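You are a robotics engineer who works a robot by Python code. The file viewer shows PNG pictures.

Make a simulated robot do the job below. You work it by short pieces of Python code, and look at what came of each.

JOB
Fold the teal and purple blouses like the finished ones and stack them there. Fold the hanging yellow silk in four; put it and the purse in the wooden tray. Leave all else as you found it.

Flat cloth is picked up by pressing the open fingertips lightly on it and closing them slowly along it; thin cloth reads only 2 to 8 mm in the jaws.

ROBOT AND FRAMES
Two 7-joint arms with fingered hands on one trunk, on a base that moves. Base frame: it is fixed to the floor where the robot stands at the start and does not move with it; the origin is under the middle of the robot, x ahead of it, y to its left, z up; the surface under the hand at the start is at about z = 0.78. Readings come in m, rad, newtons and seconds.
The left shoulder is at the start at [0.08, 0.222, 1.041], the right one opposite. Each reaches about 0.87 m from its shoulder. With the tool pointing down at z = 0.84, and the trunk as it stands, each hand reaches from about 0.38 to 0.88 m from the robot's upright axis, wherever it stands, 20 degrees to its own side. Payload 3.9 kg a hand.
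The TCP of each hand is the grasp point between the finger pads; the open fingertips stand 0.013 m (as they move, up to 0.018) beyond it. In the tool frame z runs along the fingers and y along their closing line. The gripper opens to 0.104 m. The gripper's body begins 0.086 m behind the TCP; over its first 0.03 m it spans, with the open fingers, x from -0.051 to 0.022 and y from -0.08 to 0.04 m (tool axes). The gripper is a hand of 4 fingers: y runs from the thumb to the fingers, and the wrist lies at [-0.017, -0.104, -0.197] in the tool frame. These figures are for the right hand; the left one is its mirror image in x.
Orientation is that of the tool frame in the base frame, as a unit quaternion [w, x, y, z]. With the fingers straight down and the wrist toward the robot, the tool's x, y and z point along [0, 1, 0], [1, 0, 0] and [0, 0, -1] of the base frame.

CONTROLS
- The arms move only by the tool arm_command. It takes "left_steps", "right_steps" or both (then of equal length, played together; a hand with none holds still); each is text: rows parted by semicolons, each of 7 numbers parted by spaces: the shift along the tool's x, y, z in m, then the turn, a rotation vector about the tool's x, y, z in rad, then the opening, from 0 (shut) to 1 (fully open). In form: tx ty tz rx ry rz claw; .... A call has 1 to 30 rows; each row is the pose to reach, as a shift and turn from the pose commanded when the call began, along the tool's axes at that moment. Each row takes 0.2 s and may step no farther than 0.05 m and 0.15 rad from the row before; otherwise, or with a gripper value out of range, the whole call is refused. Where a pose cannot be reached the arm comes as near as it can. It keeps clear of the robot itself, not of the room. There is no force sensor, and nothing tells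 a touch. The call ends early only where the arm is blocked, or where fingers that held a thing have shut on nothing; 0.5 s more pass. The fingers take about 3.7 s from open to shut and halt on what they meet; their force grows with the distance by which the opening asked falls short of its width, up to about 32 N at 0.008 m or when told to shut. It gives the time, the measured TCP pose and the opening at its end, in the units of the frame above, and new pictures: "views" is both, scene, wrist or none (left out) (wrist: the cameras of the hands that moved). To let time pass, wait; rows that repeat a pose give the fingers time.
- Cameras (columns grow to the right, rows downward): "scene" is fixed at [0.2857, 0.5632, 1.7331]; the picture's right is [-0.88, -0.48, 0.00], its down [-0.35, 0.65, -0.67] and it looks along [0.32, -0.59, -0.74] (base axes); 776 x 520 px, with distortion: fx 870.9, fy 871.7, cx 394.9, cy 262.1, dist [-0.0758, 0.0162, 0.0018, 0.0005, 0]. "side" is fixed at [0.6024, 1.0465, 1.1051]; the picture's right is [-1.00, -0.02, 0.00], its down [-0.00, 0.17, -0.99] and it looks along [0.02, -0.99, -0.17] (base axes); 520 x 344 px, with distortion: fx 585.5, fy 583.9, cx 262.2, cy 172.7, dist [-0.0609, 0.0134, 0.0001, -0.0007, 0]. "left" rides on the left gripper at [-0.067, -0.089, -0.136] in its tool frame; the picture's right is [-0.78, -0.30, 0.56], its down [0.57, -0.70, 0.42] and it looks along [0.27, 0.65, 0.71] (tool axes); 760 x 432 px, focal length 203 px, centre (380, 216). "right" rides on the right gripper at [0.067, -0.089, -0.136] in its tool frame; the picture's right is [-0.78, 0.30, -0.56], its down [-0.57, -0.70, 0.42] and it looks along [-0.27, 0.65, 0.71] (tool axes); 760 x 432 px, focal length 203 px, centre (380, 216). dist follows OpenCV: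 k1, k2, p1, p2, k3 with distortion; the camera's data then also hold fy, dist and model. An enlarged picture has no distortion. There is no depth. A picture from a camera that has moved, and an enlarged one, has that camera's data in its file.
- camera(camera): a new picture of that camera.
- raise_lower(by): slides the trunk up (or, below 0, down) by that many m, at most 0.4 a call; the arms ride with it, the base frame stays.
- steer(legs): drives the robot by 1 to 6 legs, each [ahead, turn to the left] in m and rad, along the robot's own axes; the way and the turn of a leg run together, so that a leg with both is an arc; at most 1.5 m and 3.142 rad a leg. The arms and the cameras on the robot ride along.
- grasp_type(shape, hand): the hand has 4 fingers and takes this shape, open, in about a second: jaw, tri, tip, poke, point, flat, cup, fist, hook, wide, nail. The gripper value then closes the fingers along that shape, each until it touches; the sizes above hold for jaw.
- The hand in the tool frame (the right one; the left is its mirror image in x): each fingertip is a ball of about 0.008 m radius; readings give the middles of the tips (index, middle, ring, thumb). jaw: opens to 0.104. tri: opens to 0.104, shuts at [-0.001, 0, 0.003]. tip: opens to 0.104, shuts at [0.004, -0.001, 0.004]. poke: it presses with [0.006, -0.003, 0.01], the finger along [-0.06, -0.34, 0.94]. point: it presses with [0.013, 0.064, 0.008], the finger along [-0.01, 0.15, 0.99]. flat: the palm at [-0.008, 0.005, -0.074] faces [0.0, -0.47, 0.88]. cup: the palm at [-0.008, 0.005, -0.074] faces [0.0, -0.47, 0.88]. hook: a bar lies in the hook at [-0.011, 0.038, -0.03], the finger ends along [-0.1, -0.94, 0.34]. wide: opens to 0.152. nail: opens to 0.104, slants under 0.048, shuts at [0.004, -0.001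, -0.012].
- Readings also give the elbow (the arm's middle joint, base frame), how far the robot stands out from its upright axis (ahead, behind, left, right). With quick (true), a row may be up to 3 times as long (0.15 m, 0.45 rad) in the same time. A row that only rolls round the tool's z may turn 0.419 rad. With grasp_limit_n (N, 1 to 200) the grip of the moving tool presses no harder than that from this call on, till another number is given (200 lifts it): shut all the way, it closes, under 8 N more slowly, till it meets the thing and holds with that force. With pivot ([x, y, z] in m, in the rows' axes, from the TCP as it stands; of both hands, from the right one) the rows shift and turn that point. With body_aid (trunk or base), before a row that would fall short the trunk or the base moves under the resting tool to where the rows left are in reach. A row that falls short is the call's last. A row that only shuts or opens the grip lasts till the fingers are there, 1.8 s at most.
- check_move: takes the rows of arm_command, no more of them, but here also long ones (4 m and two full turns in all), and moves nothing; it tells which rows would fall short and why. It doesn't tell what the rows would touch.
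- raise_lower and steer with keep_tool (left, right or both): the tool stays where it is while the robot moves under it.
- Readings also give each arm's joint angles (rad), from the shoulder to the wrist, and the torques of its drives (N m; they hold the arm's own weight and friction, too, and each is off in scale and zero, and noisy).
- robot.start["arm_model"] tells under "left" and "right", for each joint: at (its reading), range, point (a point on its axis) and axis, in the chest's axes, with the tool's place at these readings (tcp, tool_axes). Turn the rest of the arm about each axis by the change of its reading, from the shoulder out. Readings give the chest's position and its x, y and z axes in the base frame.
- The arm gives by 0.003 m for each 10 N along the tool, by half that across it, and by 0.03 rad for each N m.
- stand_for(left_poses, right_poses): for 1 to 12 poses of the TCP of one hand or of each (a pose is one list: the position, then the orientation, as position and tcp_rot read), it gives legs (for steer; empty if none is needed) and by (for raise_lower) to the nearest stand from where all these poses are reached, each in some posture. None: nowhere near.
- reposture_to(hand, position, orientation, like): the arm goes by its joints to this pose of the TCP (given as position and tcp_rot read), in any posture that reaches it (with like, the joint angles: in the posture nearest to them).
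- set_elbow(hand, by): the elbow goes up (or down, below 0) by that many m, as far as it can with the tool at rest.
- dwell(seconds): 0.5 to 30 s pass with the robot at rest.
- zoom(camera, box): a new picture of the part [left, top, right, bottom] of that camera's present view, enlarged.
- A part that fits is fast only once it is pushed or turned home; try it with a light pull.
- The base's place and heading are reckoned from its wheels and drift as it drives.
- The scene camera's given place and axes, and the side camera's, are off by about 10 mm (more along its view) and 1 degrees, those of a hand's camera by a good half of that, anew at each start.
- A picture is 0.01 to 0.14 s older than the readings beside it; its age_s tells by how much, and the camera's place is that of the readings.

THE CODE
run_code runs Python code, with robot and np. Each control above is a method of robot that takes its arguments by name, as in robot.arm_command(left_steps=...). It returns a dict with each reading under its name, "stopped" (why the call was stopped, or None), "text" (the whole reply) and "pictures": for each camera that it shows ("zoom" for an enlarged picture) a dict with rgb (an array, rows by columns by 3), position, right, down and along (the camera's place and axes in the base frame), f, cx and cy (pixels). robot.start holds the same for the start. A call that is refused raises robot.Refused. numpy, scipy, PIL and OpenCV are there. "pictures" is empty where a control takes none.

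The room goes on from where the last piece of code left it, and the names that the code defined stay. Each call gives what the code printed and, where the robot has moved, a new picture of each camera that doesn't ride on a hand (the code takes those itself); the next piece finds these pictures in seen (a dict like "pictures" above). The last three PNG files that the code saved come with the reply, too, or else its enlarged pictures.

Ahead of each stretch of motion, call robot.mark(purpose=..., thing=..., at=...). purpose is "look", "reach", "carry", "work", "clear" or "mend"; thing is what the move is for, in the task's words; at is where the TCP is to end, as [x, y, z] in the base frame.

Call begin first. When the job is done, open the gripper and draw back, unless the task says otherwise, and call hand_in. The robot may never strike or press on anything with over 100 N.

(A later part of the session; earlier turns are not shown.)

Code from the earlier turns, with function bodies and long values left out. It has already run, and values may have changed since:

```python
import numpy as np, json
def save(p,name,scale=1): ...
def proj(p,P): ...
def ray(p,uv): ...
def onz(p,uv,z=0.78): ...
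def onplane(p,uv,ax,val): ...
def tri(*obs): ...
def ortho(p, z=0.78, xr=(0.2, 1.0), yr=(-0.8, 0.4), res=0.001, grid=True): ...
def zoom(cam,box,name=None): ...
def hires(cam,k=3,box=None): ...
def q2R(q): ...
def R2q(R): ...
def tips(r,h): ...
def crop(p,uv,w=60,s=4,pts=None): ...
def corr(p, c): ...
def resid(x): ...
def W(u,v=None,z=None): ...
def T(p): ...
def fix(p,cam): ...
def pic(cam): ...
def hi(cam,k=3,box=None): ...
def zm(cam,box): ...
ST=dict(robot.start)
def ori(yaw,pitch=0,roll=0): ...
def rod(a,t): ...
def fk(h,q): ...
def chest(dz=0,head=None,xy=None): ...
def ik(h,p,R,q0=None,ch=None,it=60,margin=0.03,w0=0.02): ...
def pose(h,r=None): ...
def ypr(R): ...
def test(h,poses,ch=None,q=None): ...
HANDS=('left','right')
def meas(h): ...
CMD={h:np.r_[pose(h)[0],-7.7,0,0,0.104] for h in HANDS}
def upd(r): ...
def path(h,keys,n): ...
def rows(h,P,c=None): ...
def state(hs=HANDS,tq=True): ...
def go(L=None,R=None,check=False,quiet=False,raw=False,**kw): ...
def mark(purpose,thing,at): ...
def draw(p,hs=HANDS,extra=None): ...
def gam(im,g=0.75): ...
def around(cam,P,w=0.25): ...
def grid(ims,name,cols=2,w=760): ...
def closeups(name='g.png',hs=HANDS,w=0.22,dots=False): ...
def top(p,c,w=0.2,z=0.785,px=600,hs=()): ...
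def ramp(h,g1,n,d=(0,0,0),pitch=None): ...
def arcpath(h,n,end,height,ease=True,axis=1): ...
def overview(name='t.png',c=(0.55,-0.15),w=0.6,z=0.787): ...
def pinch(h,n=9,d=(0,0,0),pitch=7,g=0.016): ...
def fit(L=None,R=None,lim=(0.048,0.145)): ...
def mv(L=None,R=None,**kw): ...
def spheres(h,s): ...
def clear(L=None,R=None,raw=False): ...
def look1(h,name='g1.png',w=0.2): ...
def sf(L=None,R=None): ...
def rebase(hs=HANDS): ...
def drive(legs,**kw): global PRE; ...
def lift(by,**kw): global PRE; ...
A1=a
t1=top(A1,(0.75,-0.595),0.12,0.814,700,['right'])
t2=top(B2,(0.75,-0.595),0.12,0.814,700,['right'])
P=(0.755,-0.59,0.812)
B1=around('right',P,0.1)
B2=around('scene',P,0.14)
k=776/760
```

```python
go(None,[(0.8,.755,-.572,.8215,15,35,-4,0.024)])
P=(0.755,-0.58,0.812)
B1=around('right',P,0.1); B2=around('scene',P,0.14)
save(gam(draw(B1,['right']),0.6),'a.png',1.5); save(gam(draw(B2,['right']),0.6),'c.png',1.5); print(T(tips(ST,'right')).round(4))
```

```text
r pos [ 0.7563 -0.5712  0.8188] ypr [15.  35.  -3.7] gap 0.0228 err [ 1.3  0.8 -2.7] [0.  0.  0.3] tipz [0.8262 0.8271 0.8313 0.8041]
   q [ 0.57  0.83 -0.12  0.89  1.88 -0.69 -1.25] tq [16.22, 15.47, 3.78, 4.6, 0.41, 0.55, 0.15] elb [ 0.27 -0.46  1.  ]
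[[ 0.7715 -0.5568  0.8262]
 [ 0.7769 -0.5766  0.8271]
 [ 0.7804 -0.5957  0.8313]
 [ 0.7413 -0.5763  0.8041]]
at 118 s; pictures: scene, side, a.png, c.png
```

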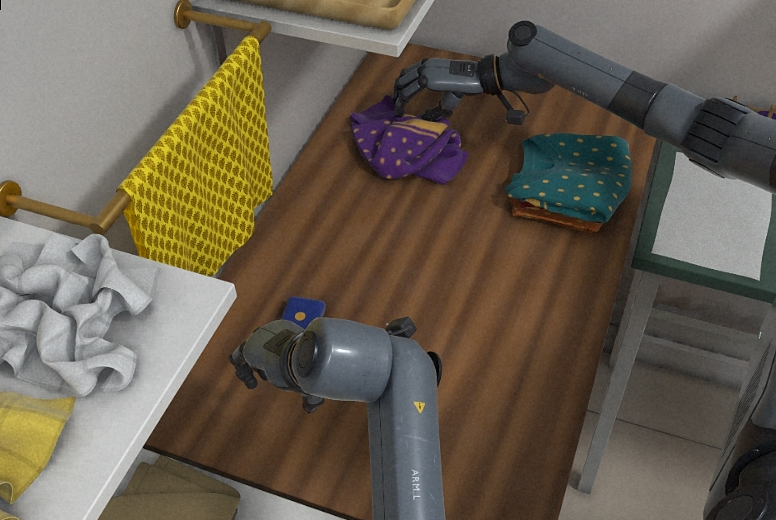

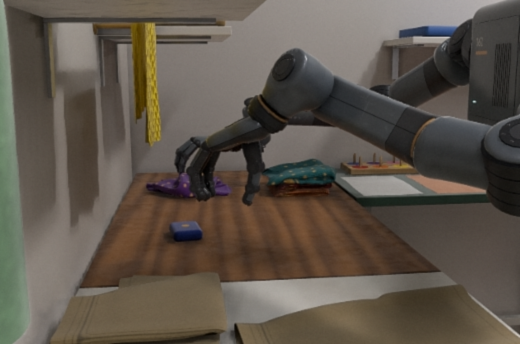

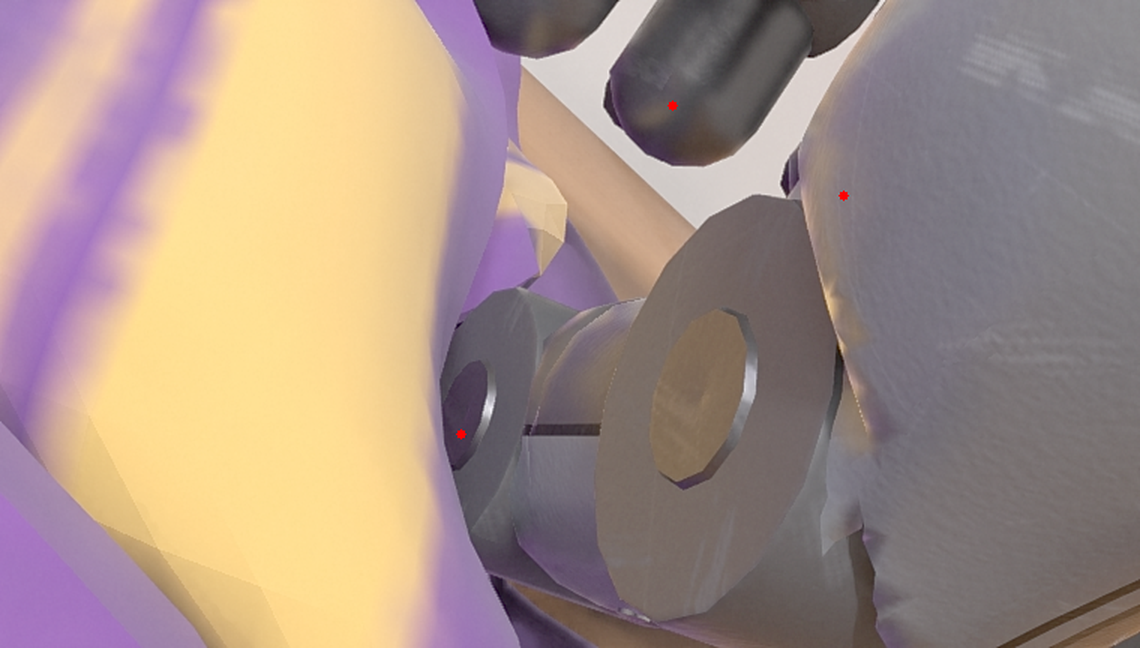

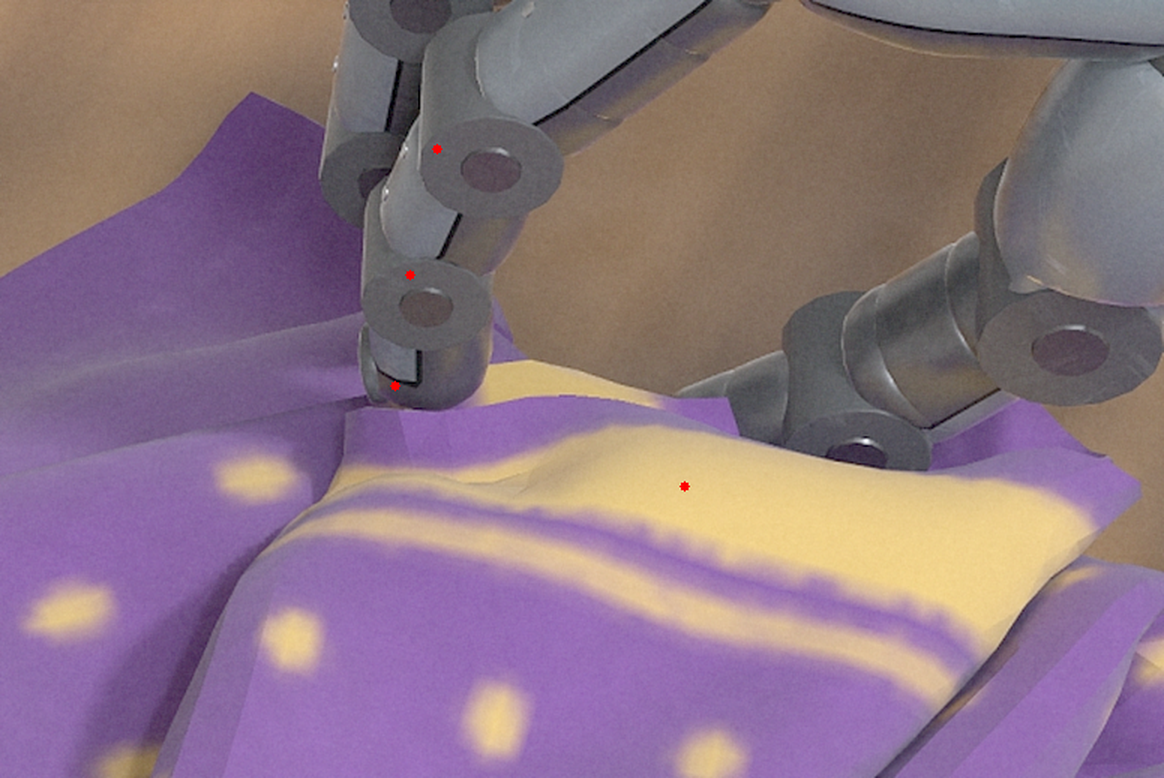

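```python
mark('work','purple blouse',(0.752,-0.572,0.815))
go(None,[[.754,-.572,.820,15,35,-4,0.019],[.753,-.572,.818,15,35,-4,0.014]]+[[.752,-.572,.817,15,35,-4,0]]*3,raw=True); print(ST['right_fingertips'])
P=(0.755,-0.575,0.812)
B1=around('right',P,0.1); B2=around('scene',P,0.14)
grid([gam(B1['rgb']),gam(B2['rgb'])],'b.png')
```

```text
r pos [ 0.7538 -0.5711  0.8142] ypr [15.  35.  -3.7] gap 0.0072 err [ 1.8  0.9 -2.8] [0.  0.  0.3] tipz [0.8175 0.8178 0.8194 0.8189]
   q [ 0.56  0.83 -0.11  0.89  1.88 -0.69 -1.26] tq [15.81, 14.86, 3.8, 4.67, 0.5, 0.56, 0.11] elb [ 0.27 -0.46  1.  ]
[[0.0079, 0.0106, 0.0027], [-0.011, 0.009, 0.0028], [-0.0298, 0.0071, 0.0009], [-0.0021, 0.0043, -0.0026]]
at 120 s; pictures: scene, side, b.png
```

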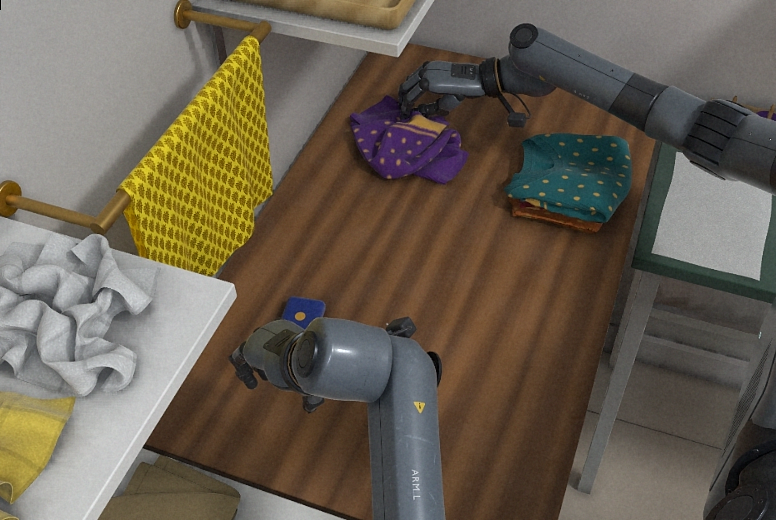

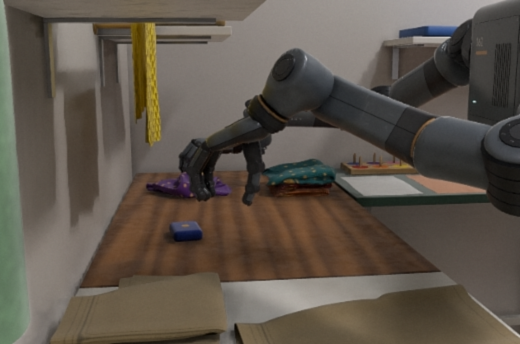

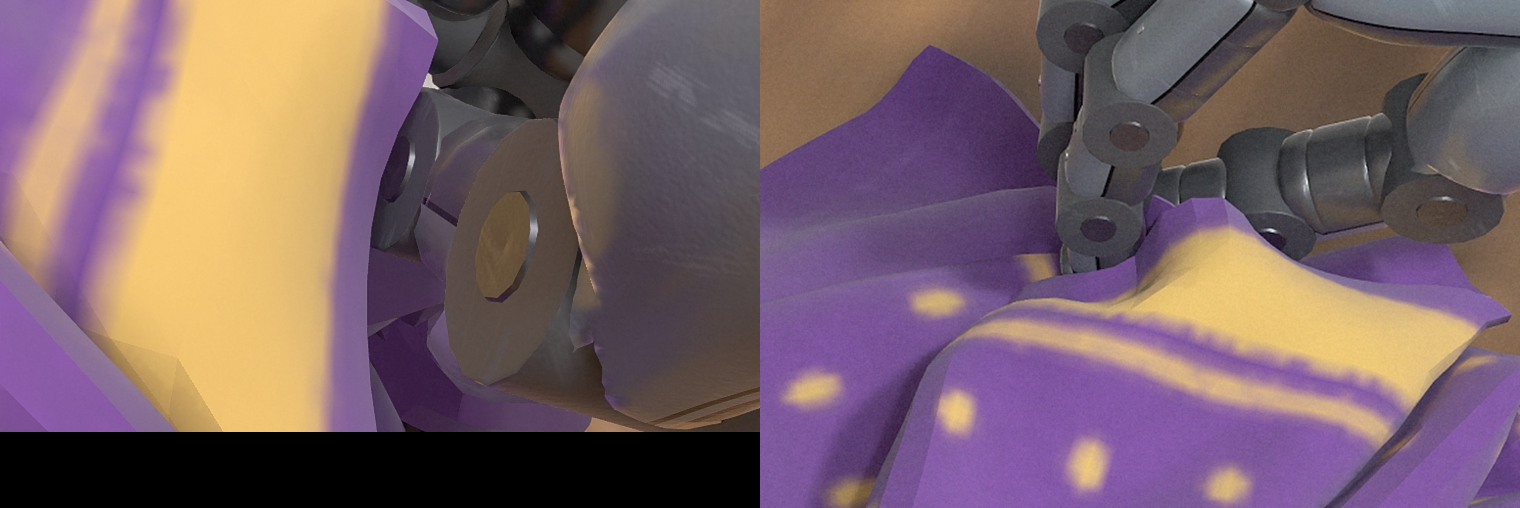

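```python
mark('carry','purple blouse',(0.55,-0.30,1.25))
mv(None,[(0.6,.745,-.578,.845,13,33,-3),(1.4,.725,-.565,.90,8,30,0)]); print(ST['right_fingertips'])
P=(0.735,-0.565,0.86)
grid([gam(around(c,P,0.25)['rgb']) for c in ('right','scene','side','left')],'b.png')
```

```text
r pos [ 0.7266 -0.5639  0.8979] ypr [ 8.2 30.   0.5] gap 0.0036 err [ 1.6  1.1 -2.1] [0.2 0.  0.5] tipz [0.9006 0.8988 0.8993 0.9023]
   q [ 0.41  1.16 -0.32  1.39  1.61 -0.47 -0.43] tq [14.17, 15.4, 6.6, 2.35, -0.52, 0.95, 0.03] elb [ 0.2  -0.51  1.04]
[[0.0077, 0.0102, 0.0029], [-0.011, 0.0076, 0.0033], [-0.0305, 0.0046, 0.0008], [-0.0021, 0.0043, -0.0026]]
at 122 s; pictures: scene, side, b.png
```

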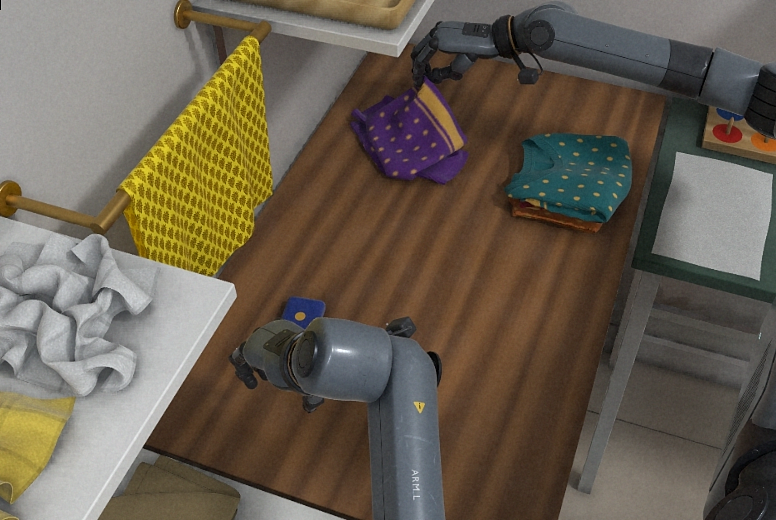

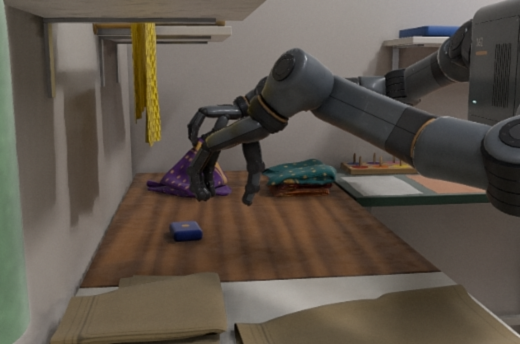

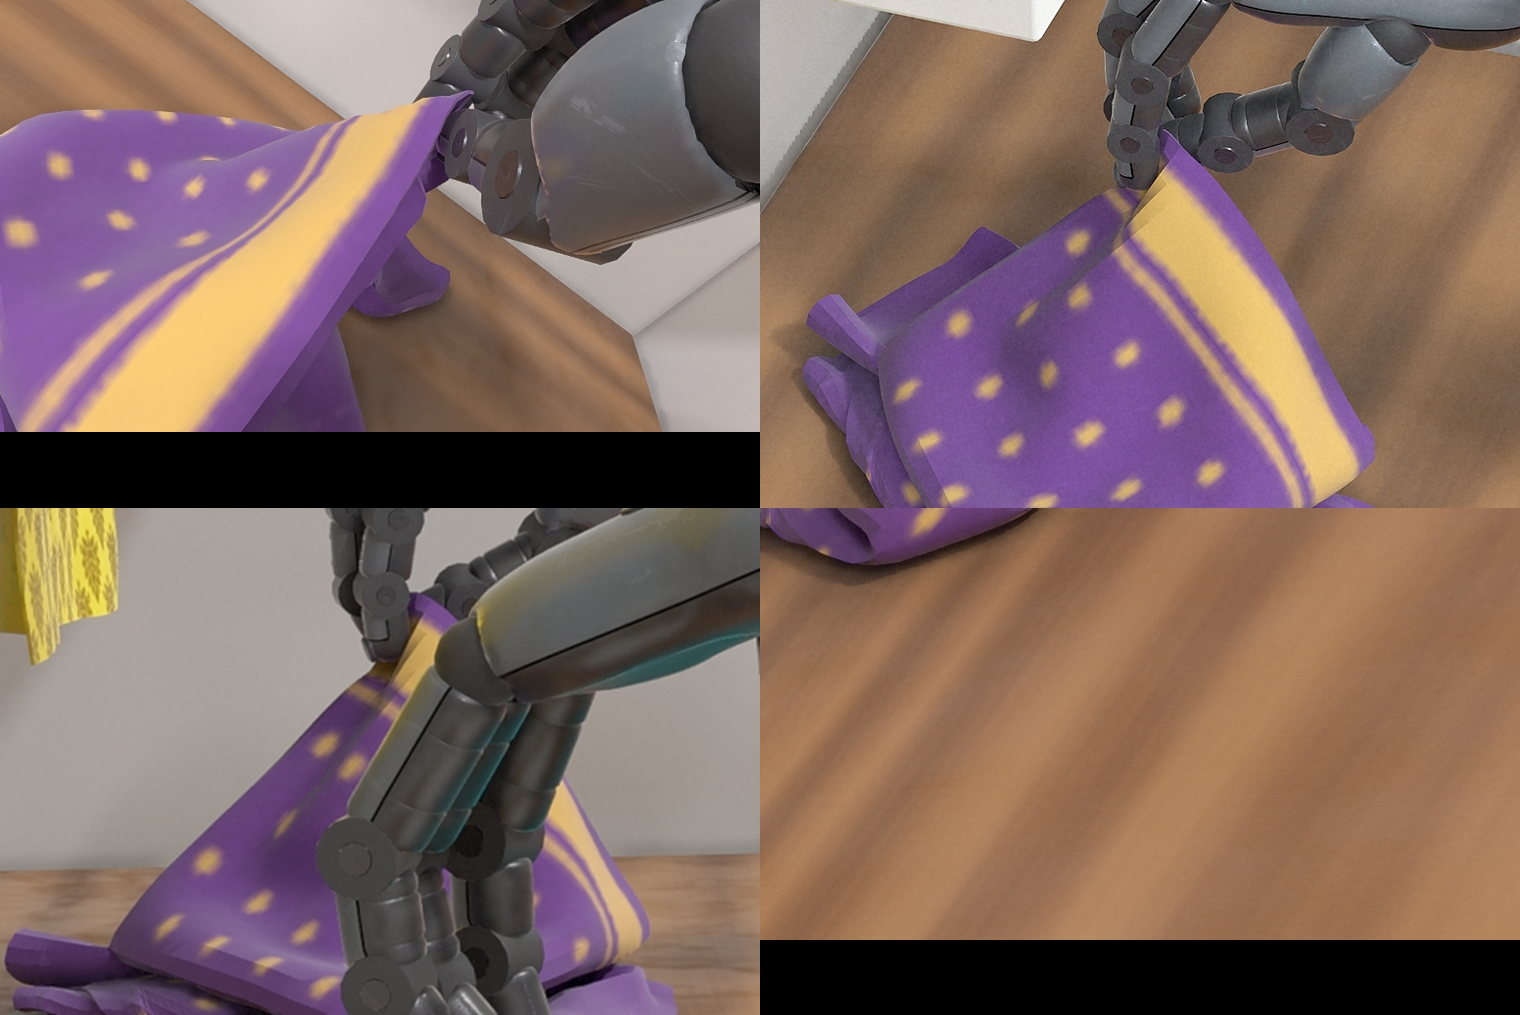

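```python
R=[(1.2,.69,-.44,.95,10,32,0),(2.4,.62,-.30,1.04,15,42,0),(3.8,.585,-.24,1.17,20,55,0)]
_,R=fit(None,R); go(None,R,check=True); clear(None,R)
go(None,R); print(ST['right_fingertips'])
P=pose('right')[0]-[0,0,0.17]
grid([gam(pic('right')['rgb']),gam(around('scene',P,0.5)['rgb']),gam(around('side',P,0.7)['rgb']),gam(pic('left')['rgb'])],'b.png')
```

```text
right 19 rows, max step [0.034 0.046]
every row is in reach
right fingertips at the last pose, as now bent (base frame): [[0.618, -0.149, 1.177], [0.626, -0.167, 1.175], [0.632, -0.185, 1.173], [0.615, -0.162, 1.175]]
hand-hand clearance mm [482, 466, 443, 417, 391, 368, 347, 325, 305, 289, 277, 270, 262, 252, 247, 245, 246, 249, 250]
r pos [ 0.5873 -0.2413  1.1704] ypr [19.9 54.8  0.3] gap 0.0021 err [ 2.3 -1.3  0.4] [-0.1 -0.2  0.3] tipz [1.1759 1.175  1.1733 1.1746]
   q [ 0.04  1.28  0.02  2.51  0.31 -0.51  1.07] tq [8.24, 8.1, 5.29, 1.53, -0.97, 0.63, 0.11] elb [ 0.13 -0.52  1.06]
[[0.0083, 0.0099, 0.0045], [-0.011, 0.0076, 0.0027], [-0.03, 0.0041, 0.0005], [-0.0024, 0.0033, -0.0027]]
at 126 s; pictures: scene, side, b.png
```

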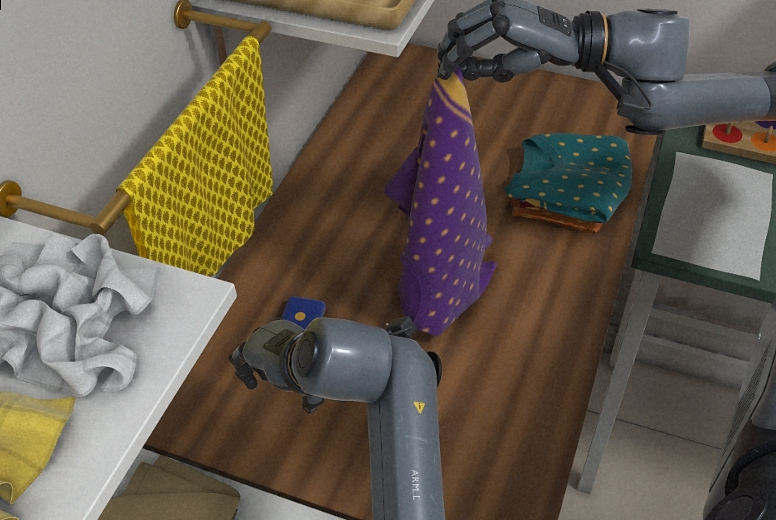

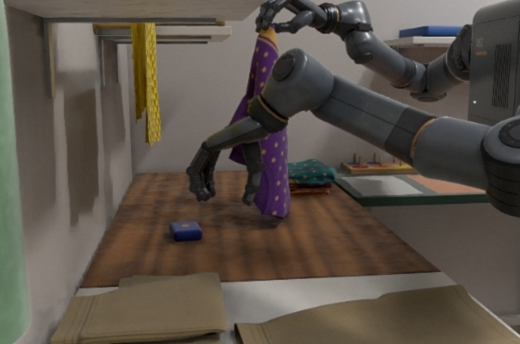

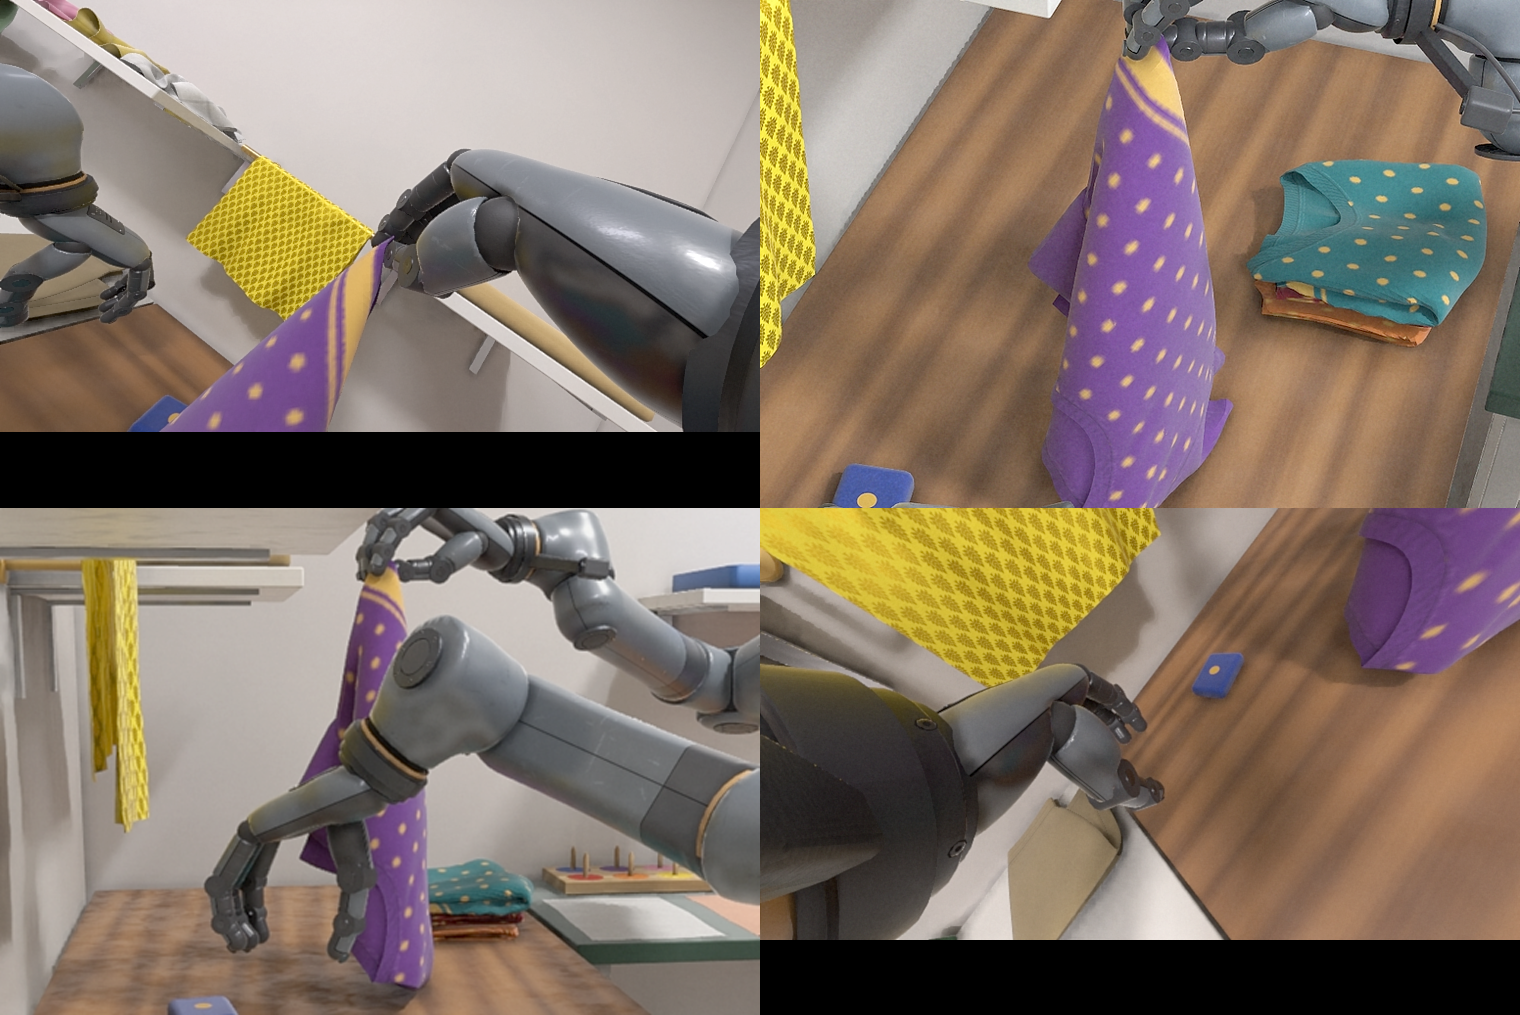

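```python
P=pose('right')[0]-[0,0,0.02]
grid([gam(around(c,P,0.14)['rgb']) for c in ('right','scene','side')]+[gam(around('right',P-[0,0,0.1],0.3)['rgb'])],'a.png')
save(gam(hi('scene',4,[360,40,540,345])['rgb']),'b.png')
save(gam(hi('side',5,[210,0,320,230])['rgb']),'c.png')
```

```text
at 127 s; pictures: a.png, b.png, c.png
```

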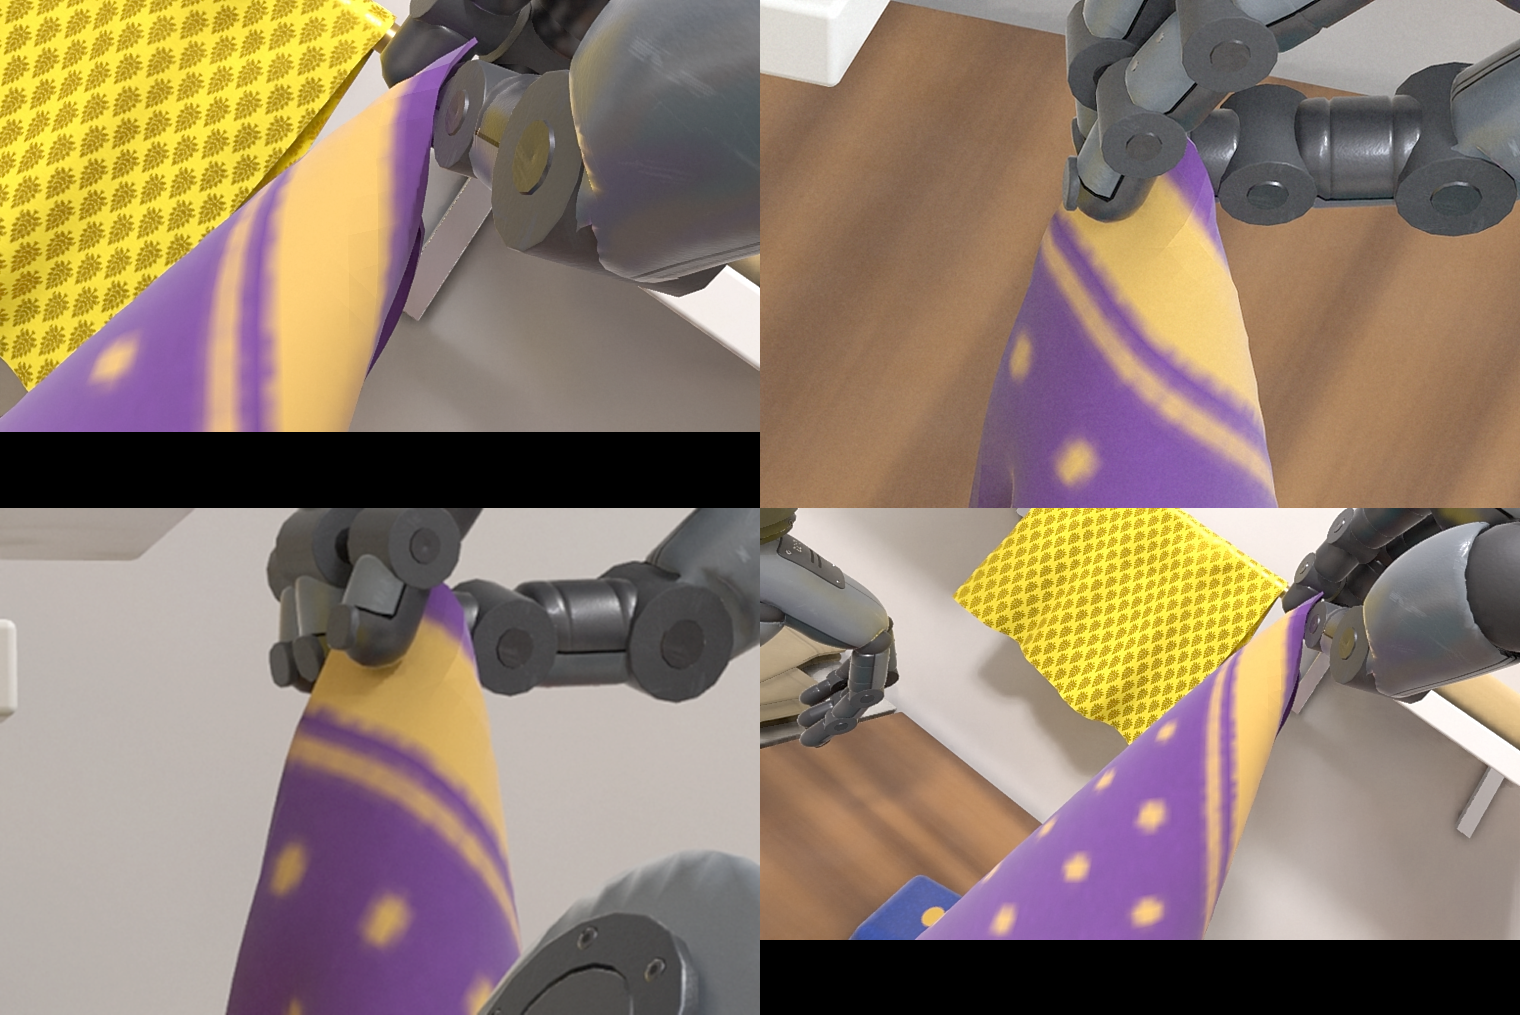

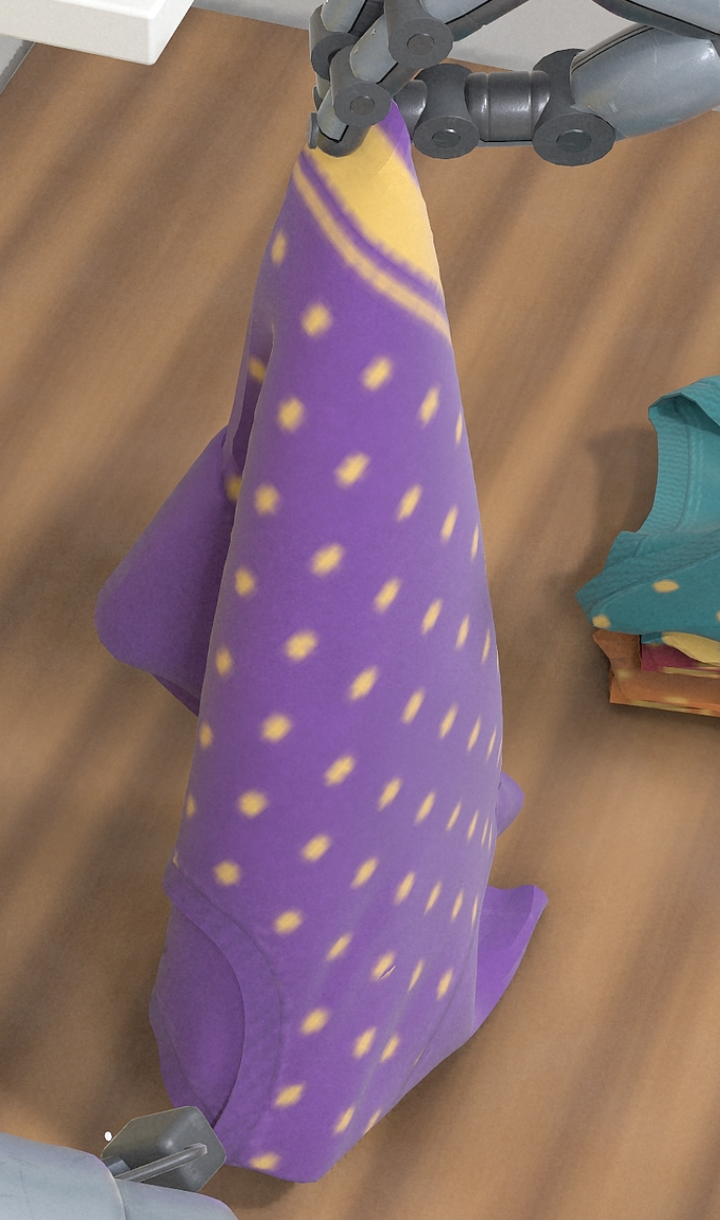

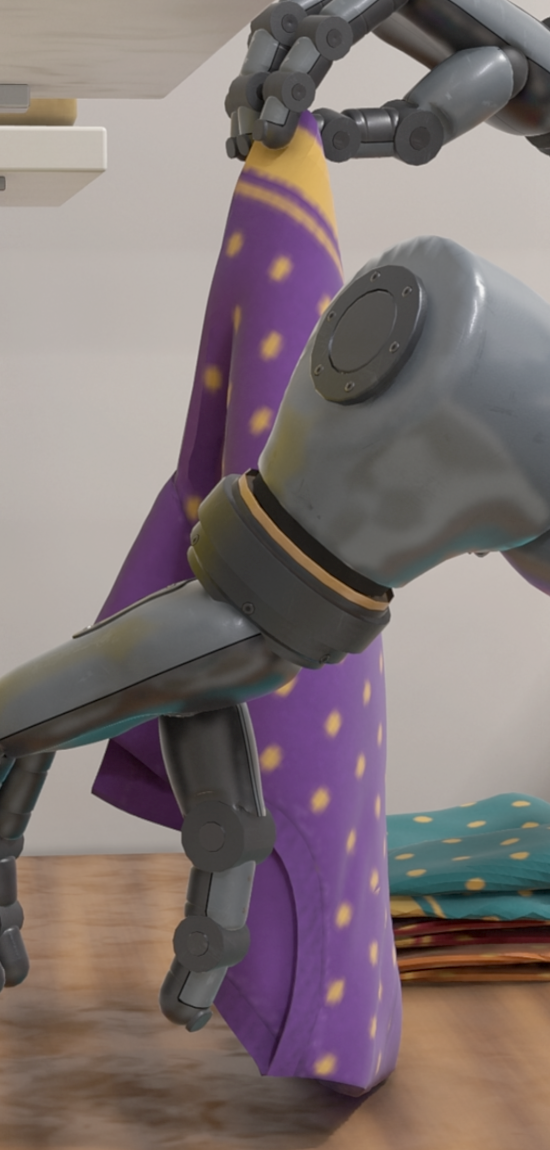

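```python
R=[(1.4,.56,-.25,1.20,-12,45,0),(3.0,.53,-.265,1.21,-50,35,0)]
_,R=fit(None,R); go(None,R,check=True); test('right',[((.53,-.265,1.21),(-50,35))])
mark('carry','purple blouse',(0.33,-0.24,1.21))
r=go(None,R); print(ST['right_fingertips'])
if not r['stopped']: drive([[-0.20,0.0]])
P=pose('right')[0]-[0,0,0.22]
grid([gam(pic('right')['rgb']),gam(around('scene',P,0.55)['rgb']),gam(around('side',P,0.8)['rgb']),gam(pic('left')['rgb'])],'b.png')
```

```text
right 15 rows, max step [0.008 0.114]
right hand would fall short: row 5, 6, 7, 8, 9, 10, 11, 12, 13, 14, 15 (row 5: joint 1, 4 at its end (1 is at the shoulder); short by 0.006 m and 0.087 rad; another posture of the arm reaches the last pose; with body_aid the robot looks for a place from which the rows are in reach)
right fingertips at the last pose, as now bent (base frame): [[0.577, -0.194, 1.213], [0.562, -0.206, 1.212], [0.546, -0.217, 1.212], [0.563, -0.195, 1.213]]
r (0.53, -0.265, 1.21) (-50, 35) e 0.016 [ 2.33  1.35 -1.76  2.48  1.17 -1.98  2.09] elb [ 0.24 -0.44  1.35] wr [ 0.4  -0.13  1.32]
r pos [ 0.5763 -0.2461  1.1872] ypr [ 4.  49.5  0.5] gap 0.0019 err [ 46.3  18.9 -22.8] [54.  14.5  0.5] tipz [1.1919 1.1911 1.1897 1.1914]
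   q [-0.93  1.87  1.02  2.52  0.12 -0.74  1.8 ] tq [6.96, 0.86, 5.16, -1.34, -0.93, -0.09, 0.1] elb [ 0.1  -0.51  1.23]
[[0.0083, 0.0099, 0.0045], [-0.011, 0.0076, 0.0027], [-0.03, 0.0041, 0.0005], [-0.0024, 0.0033, -0.0027]]
None [-0.1158, -0.0001, 0.004] [-0.1143, 0.0006, 1.1381]
l pos [0.4859 0.0567 0.9006] ypr [-25.2   5.5   0.1] gap 0.0488 err [ 0.5 -0.7  0.5] [-0.3  0.5  0.1] tipz [0.8995 0.8994 0.9028 0.8948]
   q [ 0.59  0.87 -0.69  2.09  0.59 -1.25  0.76] tq [15.71, 4.66, 4.16, 2.42, -1.43, 0.83, -0.11] elb [0.18 0.39 0.99]
r pos [ 0.3756 -0.2188  1.187 ] ypr [ 4.1 49.5  0.5] gap 0.0019 err [ 46.3  18.9 -22.8] [54.  14.5  0.5] tipz [1.1917 1.1909 1.1896 1.1912]
   q [-0.93  1.87  1.02  2.52  0.12 -0.74  1.8 ] tq [6.41, 1.62, 5.36, -1.49, -0.83, -0.1, 0.12] elb [-0.1  -0.49  1.23]
at 131 s; pictures: scene, side, b.png
```

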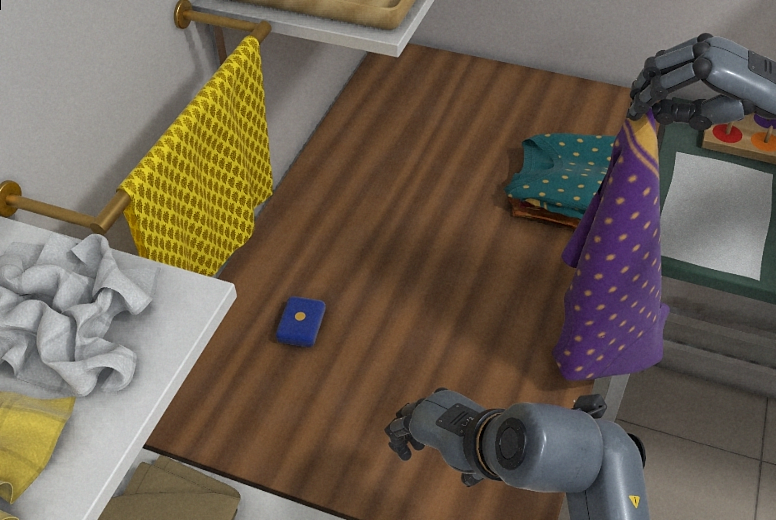

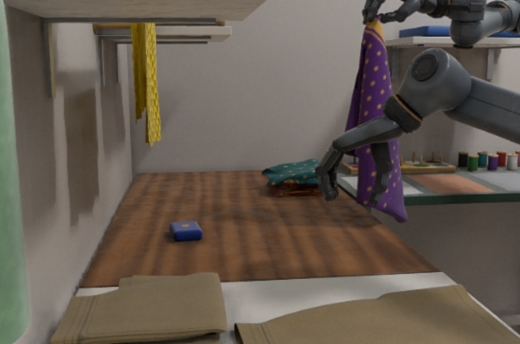

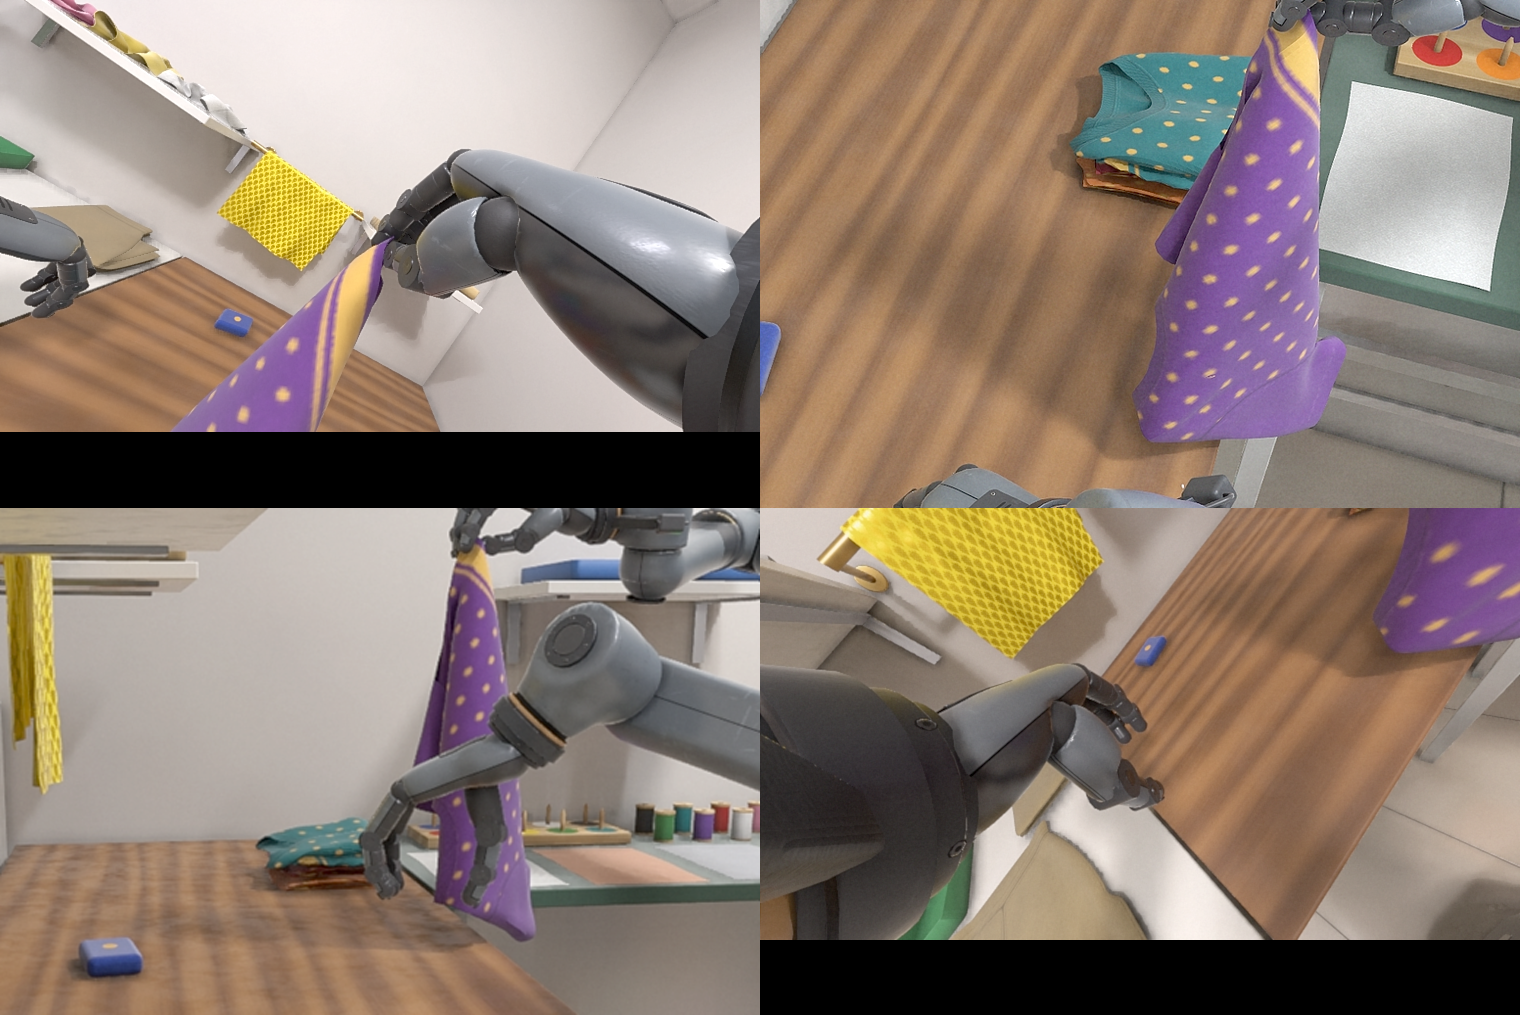

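```python
print(r['text'][:700])
def sync(h):
    m=meas(h); m[3]=CMD[h][3]+(m[3]-CMD[h][3]+180)%360-180; m[6]=CMD[h][6]; CMD[h]=m
sync('right'); print(CMD['right'].round(3))
_go=go
def go(L=None,R=None,check=False,quiet=False,raw=False,force=False,**kw):
    if check: return _go(L,R,check=True,raw=raw)
    K={h:k for h,k in zip(HANDS,(L,R)) if k is not None}
    if raw: P={h:np.array(k,float) for h,k in K.items()}; n=len(next(iter(P.values())))
    else:
        n=int(round(max(k[-1][0] for k in K.values())/0.2)); P={h:path(h,k,n) for h,k in K.items()}
    if not force:
        idx=np.unique(np.linspace(0,n-1,min(n,30)).round().astype(int))
        t=robot.check_move(**{h+'_steps':rows(h,P[h][idx])[0] for h in P})['text']
        assert t.startswith('every row is in reach'),t
        Q=[P.get(h,np.tile(CMD[h],(n,1))) for h in HANDS]; c=[]
        for a,b in zip(*Q):
            (A,ra),(B,rb)=spheres('left',a),spheres('right',b); c.append((np.linalg.norm(A[:,None]-B[None],axis=2)-ra[:,None]-rb[None]).min())
        assert min(c)>0.003,('hands too near',np.round(c,3))
    r=_go(L,R,quiet=quiet,raw=raw,**kw)
    for h in P:
        e=meas(h)-CMD[h]; e[3]=(e[3]+180)%360-180
        if np.linalg.norm(e[:3])>0.012 or np.abs(e[3:6]).max()>4:
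            print('FELL SHORT',h,r['text'][:400]); sync(h)
    return r
for dz in (0,0.1,0.2):
    print(dz)
    for p,o in [((.32,-.24,1.15),(-60,0)),((.32,-.24,1.15),(-60,20)),((.32,-.24,1.15),(-90,-20)),((.32,-.29,1.0),(-20,-10))]:
        test('right',[(p,o)],chest(dz),[0.9,1.0,-0.9,2.0,0.6,-1.2,1.6])
```

```text
time_s: 128.8
left_position: [0.6767, 0.1205, 0.9012]
left_tcp_rot: [0.038, 0.805, 0.591, 0.029]
left_finger_gap: 0.0488
left_shape: jaw
left_fingertips: [[-0.0099, 0.0332, 0.0043], [0.0113, 0.0328, 0.0044], [0.0319, 0.0331, 0.001], [-0.0001, -0.0332, 0.0026]]
left_joint angles: [0.588, 0.869, -0.691, 2.087, 0.586, -1.248, 0.756]
left_joint torques: [16.03, 5.67, 4.75, 2.69, -1.5, 0.84, -0.04]
left_elbow: [0.3278, 0.415, 0.9928]
right_position: [0.6041, -0.1667, 1.1872]
right_tcp_rot: [0.261, 0.575, 0.703, 0.327]
right_finger_gap: 0.0019
right_shape: jaw
right_fingertips: [[0.0083, 0.0099, 0.0045], [-0.011, 0.0076, 0.0027], [-0.03, 0.0041, 0.0005], [-0.0024, 0.0033, -0.0027]]
right_joint ang
[ 0.376 -0.219  1.187  4.1   49.5    0.5    0.   ]
0
r (0.32, -0.24, 1.15) (-60, 0) e 0.000 [ 1.89  1.42 -1.26  2.33  1.64 -1.98  2.13] elb [ 0.06 -0.45  1.29] wr [ 0.25 -0.16  1.35]
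r (0.32, -0.24, 1.15) (-60, 20) e 0.000 [ 2.25  1.33 -1.72  2.47  1.45 -1.98  2.28] elb [ 0.06 -0.41  1.34] wr [ 0.22 -0.11  1.3 ]
r (0.32, -0.24, 1.15) (-90, -20) e 0.000 [ 1.89  1.43 -1.25  2.11  2.   -1.98  2.54] elb [ 0.06 -0.45  1.29] wr [ 0.3  -0.21  1.37]
r (0.32, -0.29, 1.0) (-20, -10) e 0.000 [ 0.75  1.66 -0.58  2.46  1.31 -1.4   1.3 ] elb [-0.03 -0.5   1.19] wr [ 0.25 -0.28  1.21]
0.1
r (0.32, -0.24, 1.15) (-60, 0) e 0.000 [ 1.44  1.37 -1.1   2.47  1.36 -1.98  2.24] elb [ 0.08 -0.46  1.32] wr [ 0.25 -0.16  1.35]
r (0.32, -0.24, 1.15) (-60, 20) e 0.030 [ 1.93  1.26 -1.72  2.48  1.21 -1.98  2.47] elb [ 0.1  -0.42  1.39] wr [ 0.25 -0.11  1.31]
r (0.32, -0.24, 1.15) (-90, -20) e 0.000 [ 1.32  1.37 -0.89  2.27  1.75 -1.98  2.64] elb [ 0.07 -0.47  1.3 ] wr [ 0.3  -0.21  1.37]
r (0.32, -0.29, 1.0) (-20, -10) e 0.000 [ 0.6   1.57 -0.79  2.45  0.96 -1.28  1.39] elb [-0.02 -0.5   1.25] wr [ 0.25 -0.28  1.21]
0.2
r (0.32, -0.24, 1.15) (-60, 0) e 0.000 [ 1.06  1.25 -1.1   2.48  0.99 -1.98  2.27] elb [ 0.09 -0.47  1.34] wr [ 0.25 -0.16  1.35]
r (0.32, -0.24, 1.15) (-60, 20) e 0.014 [ 1.67  1.14 -1.84  2.48  0.93 -1.98  2.62] elb [ 0.14 -0.42  1.42] wr [ 0.23 -0.11  1.3 ]
r (0.32, -0.24, 1.15) (-90, -20) e 0.000 [ 0.91  1.22 -0.78  2.33  1.4  -1.98  2.65] elb [ 0.07 -0.47  1.31] wr [ 0.3  -0.21  1.37]
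r (0.32, -0.29, 1.0) (-20, -10) e 0.000 [ 0.49  1.41 -0.99  2.32  0.63 -1.18  1.44] elb [-0.01 -0.5   1.29] wr [ 0.25 -0.28  1.21]
at 131 s; pictures: none, as the robot has not moved
```

```python
for R in ([(1.6,.36,-.26,1.16,0,10,0),(3.4,.34,-.27,1.14,-55,-10,0)],[(1.6,.36,-.28,1.16,0,10,0),(3.4,.34,-.30,1.12,-70,-20,0)]):
    _,R=fit(None,R); go(None,R,check=True)
for dz in (0,0.12):
    print(dz); test('right',[((.37,-.23,1.18),(3,40)),((.365,-.25,1.17),(2,25)),((.36,-.26,1.16),(0,10)),((.35,-.27,1.15),(-30,0)),((.34,-.27,1.14),(-55,-10)),((.34,-.27,1.14),(-80,-20))],chest(dz))
```

```text
right 19 rows, max step [0.008 0.145]
every row is in reach
right fingertips at the last pose, as now bent (base frame): [[0.384, -0.223, 1.135], [0.368, -0.234, 1.136], [0.353, -0.245, 1.139], [0.373, -0.226, 1.142]]
right 25 rows, max step [0.008 0.143]
every row is in reach
right fingertips at the last pose, as now bent (base frame): [[0.387, -0.255, 1.113], [0.369, -0.262, 1.115], [0.351, -0.268, 1.118], [0.376, -0.256, 1.121]]
0
r (0.37, -0.23, 1.18) (3, 40) e 0.025 [-1.12  1.86  1.31  2.48  0.52 -0.76  1.52] elb [-0.1  -0.48  1.24] wr [ 0.17 -0.27  1.27]
r (0.365, -0.25, 1.17) (2, 25) e 0.000 [-1.12  1.91  1.49  2.44  1.1  -0.89  1.16] elb [-0.09 -0.48  1.25] wr [ 0.19 -0.27  1.3 ]
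r (0.36, -0.26, 1.16) (0, 10) e 0.000 [-1.12  2.02  1.59  2.29  1.47 -1.1   0.97] elb [-0.06 -0.47  1.26] wr [ 0.22 -0.28  1.34]
r (0.35, -0.27, 1.15) (-30, 0) e 0.000 [-1.12  2.21  1.63  2.19  1.5  -1.53  1.44] elb [-0.01 -0.46  1.28] wr [ 0.25 -0.23  1.35]
r (0.34, -0.27, 1.14) (-55, -10) e 0.000 [-1.12  2.32  1.64  2.05  1.68 -1.76  1.81] elb [ 0.02 -0.44  1.29] wr [ 0.29 -0.22  1.35]
r (0.34, -0.27, 1.14) (-80, -20) e 0.000 [-1.12  2.38  1.64  1.9   1.89 -1.86  2.18] elb [ 0.03 -0.43  1.29] wr [ 0.32 -0.24  1.36]
0.12
r (0.37, -0.23, 1.18) (3, 40) e 0.003 [-1.12  1.95  0.85  2.48 -0.17 -0.75  1.98] elb [-0.08 -0.49  1.36] wr [ 0.17 -0.26  1.26]
r (0.365, -0.25, 1.17) (2, 25) e 0.012 [-1.12  1.92  1.01  2.48  0.47 -0.73  1.52] elb [-0.08 -0.49  1.36] wr [ 0.19 -0.28  1.31]
r (0.36, -0.26, 1.16) (0, 10) e 0.000 [-1.12  2.    1.19  2.43  1.04 -0.86  1.21] elb [-0.06 -0.48  1.37] wr [ 0.22 -0.28  1.34]
r (0.35, -0.27, 1.15) (-30, 0) e 0.000 [-1.12  2.19  1.28  2.35  1.24 -1.29  1.64] elb [-0.01 -0.46  1.39] wr [ 0.25 -0.23  1.35]
r (0.34, -0.27, 1.14) (-55, -10) e 0.000 [-1.12  2.31  1.32  2.23  1.52 -1.49  1.96] elb [ 0.02 -0.45  1.4 ] wr [ 0.29 -0.22  1.35]
r (0.34, -0.27, 1.14) (-80, -20) e 0.000 [-1.12  2.36  1.35  2.09  1.77 -1.56  2.26] elb [ 0.03 -0.44  1.4 ] wr [ 0.32 -0.24  1.36]
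at 135 s; pictures: scene, side
```

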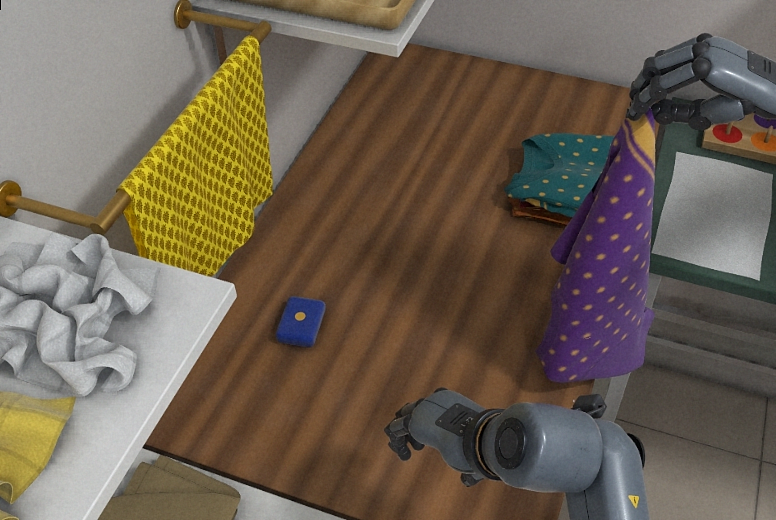

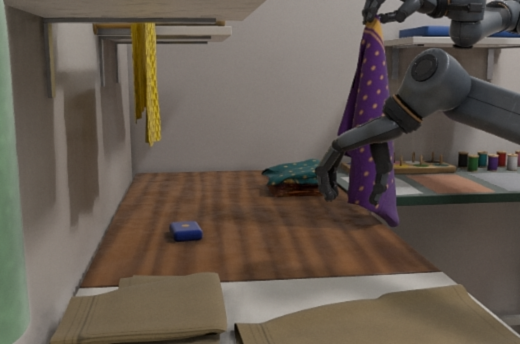

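```python
for z in (1.19,1.175,1.16):
    R=[(1.6,.36,-.255,z,-5,12,0),(4.0,.33,-.275,z-0.005,-72,-15,0)]
    _,R=fit(None,R)
    try:
        mark('carry','purple blouse',(0.33,-0.275,z)); go(None,R); break
    except AssertionError as e: print(z,str(e)[:250])
print(ST['right_fingertips'])
P=pose('right')[0]-[0,0,0.22]
grid([gam(pic('right')['rgb']),gam(around('scene',P,0.55)['rgb']),gam(around('side',P,0.8)['rgb']),gam(pic('left')['rgb'])],'b.png')
```

```text
r pos [ 0.3289 -0.2742  1.1855] ypr [-72.1 -15.2   0. ] gap 0.0017 err [-1.1  0.8  0.5] [-0.1 -0.2  0. ] tipz [1.1786 1.1809 1.1839 1.1859]
   q [-0.73  2.4   1.33  1.88  1.96 -1.83  1.99] tq [9.94, 0.07, 4.82, -3.43, -1.82, 0.05, 0.01] elb [ 0.   -0.41  1.33]
[[0.0083, 0.0099, 0.0045], [-0.011, 0.0076, 0.0027], [-0.03, 0.0041, 0.0005], [-0.0016, 0.0045, -0.0016]]
at 140 s; pictures: scene, side, b.png
```

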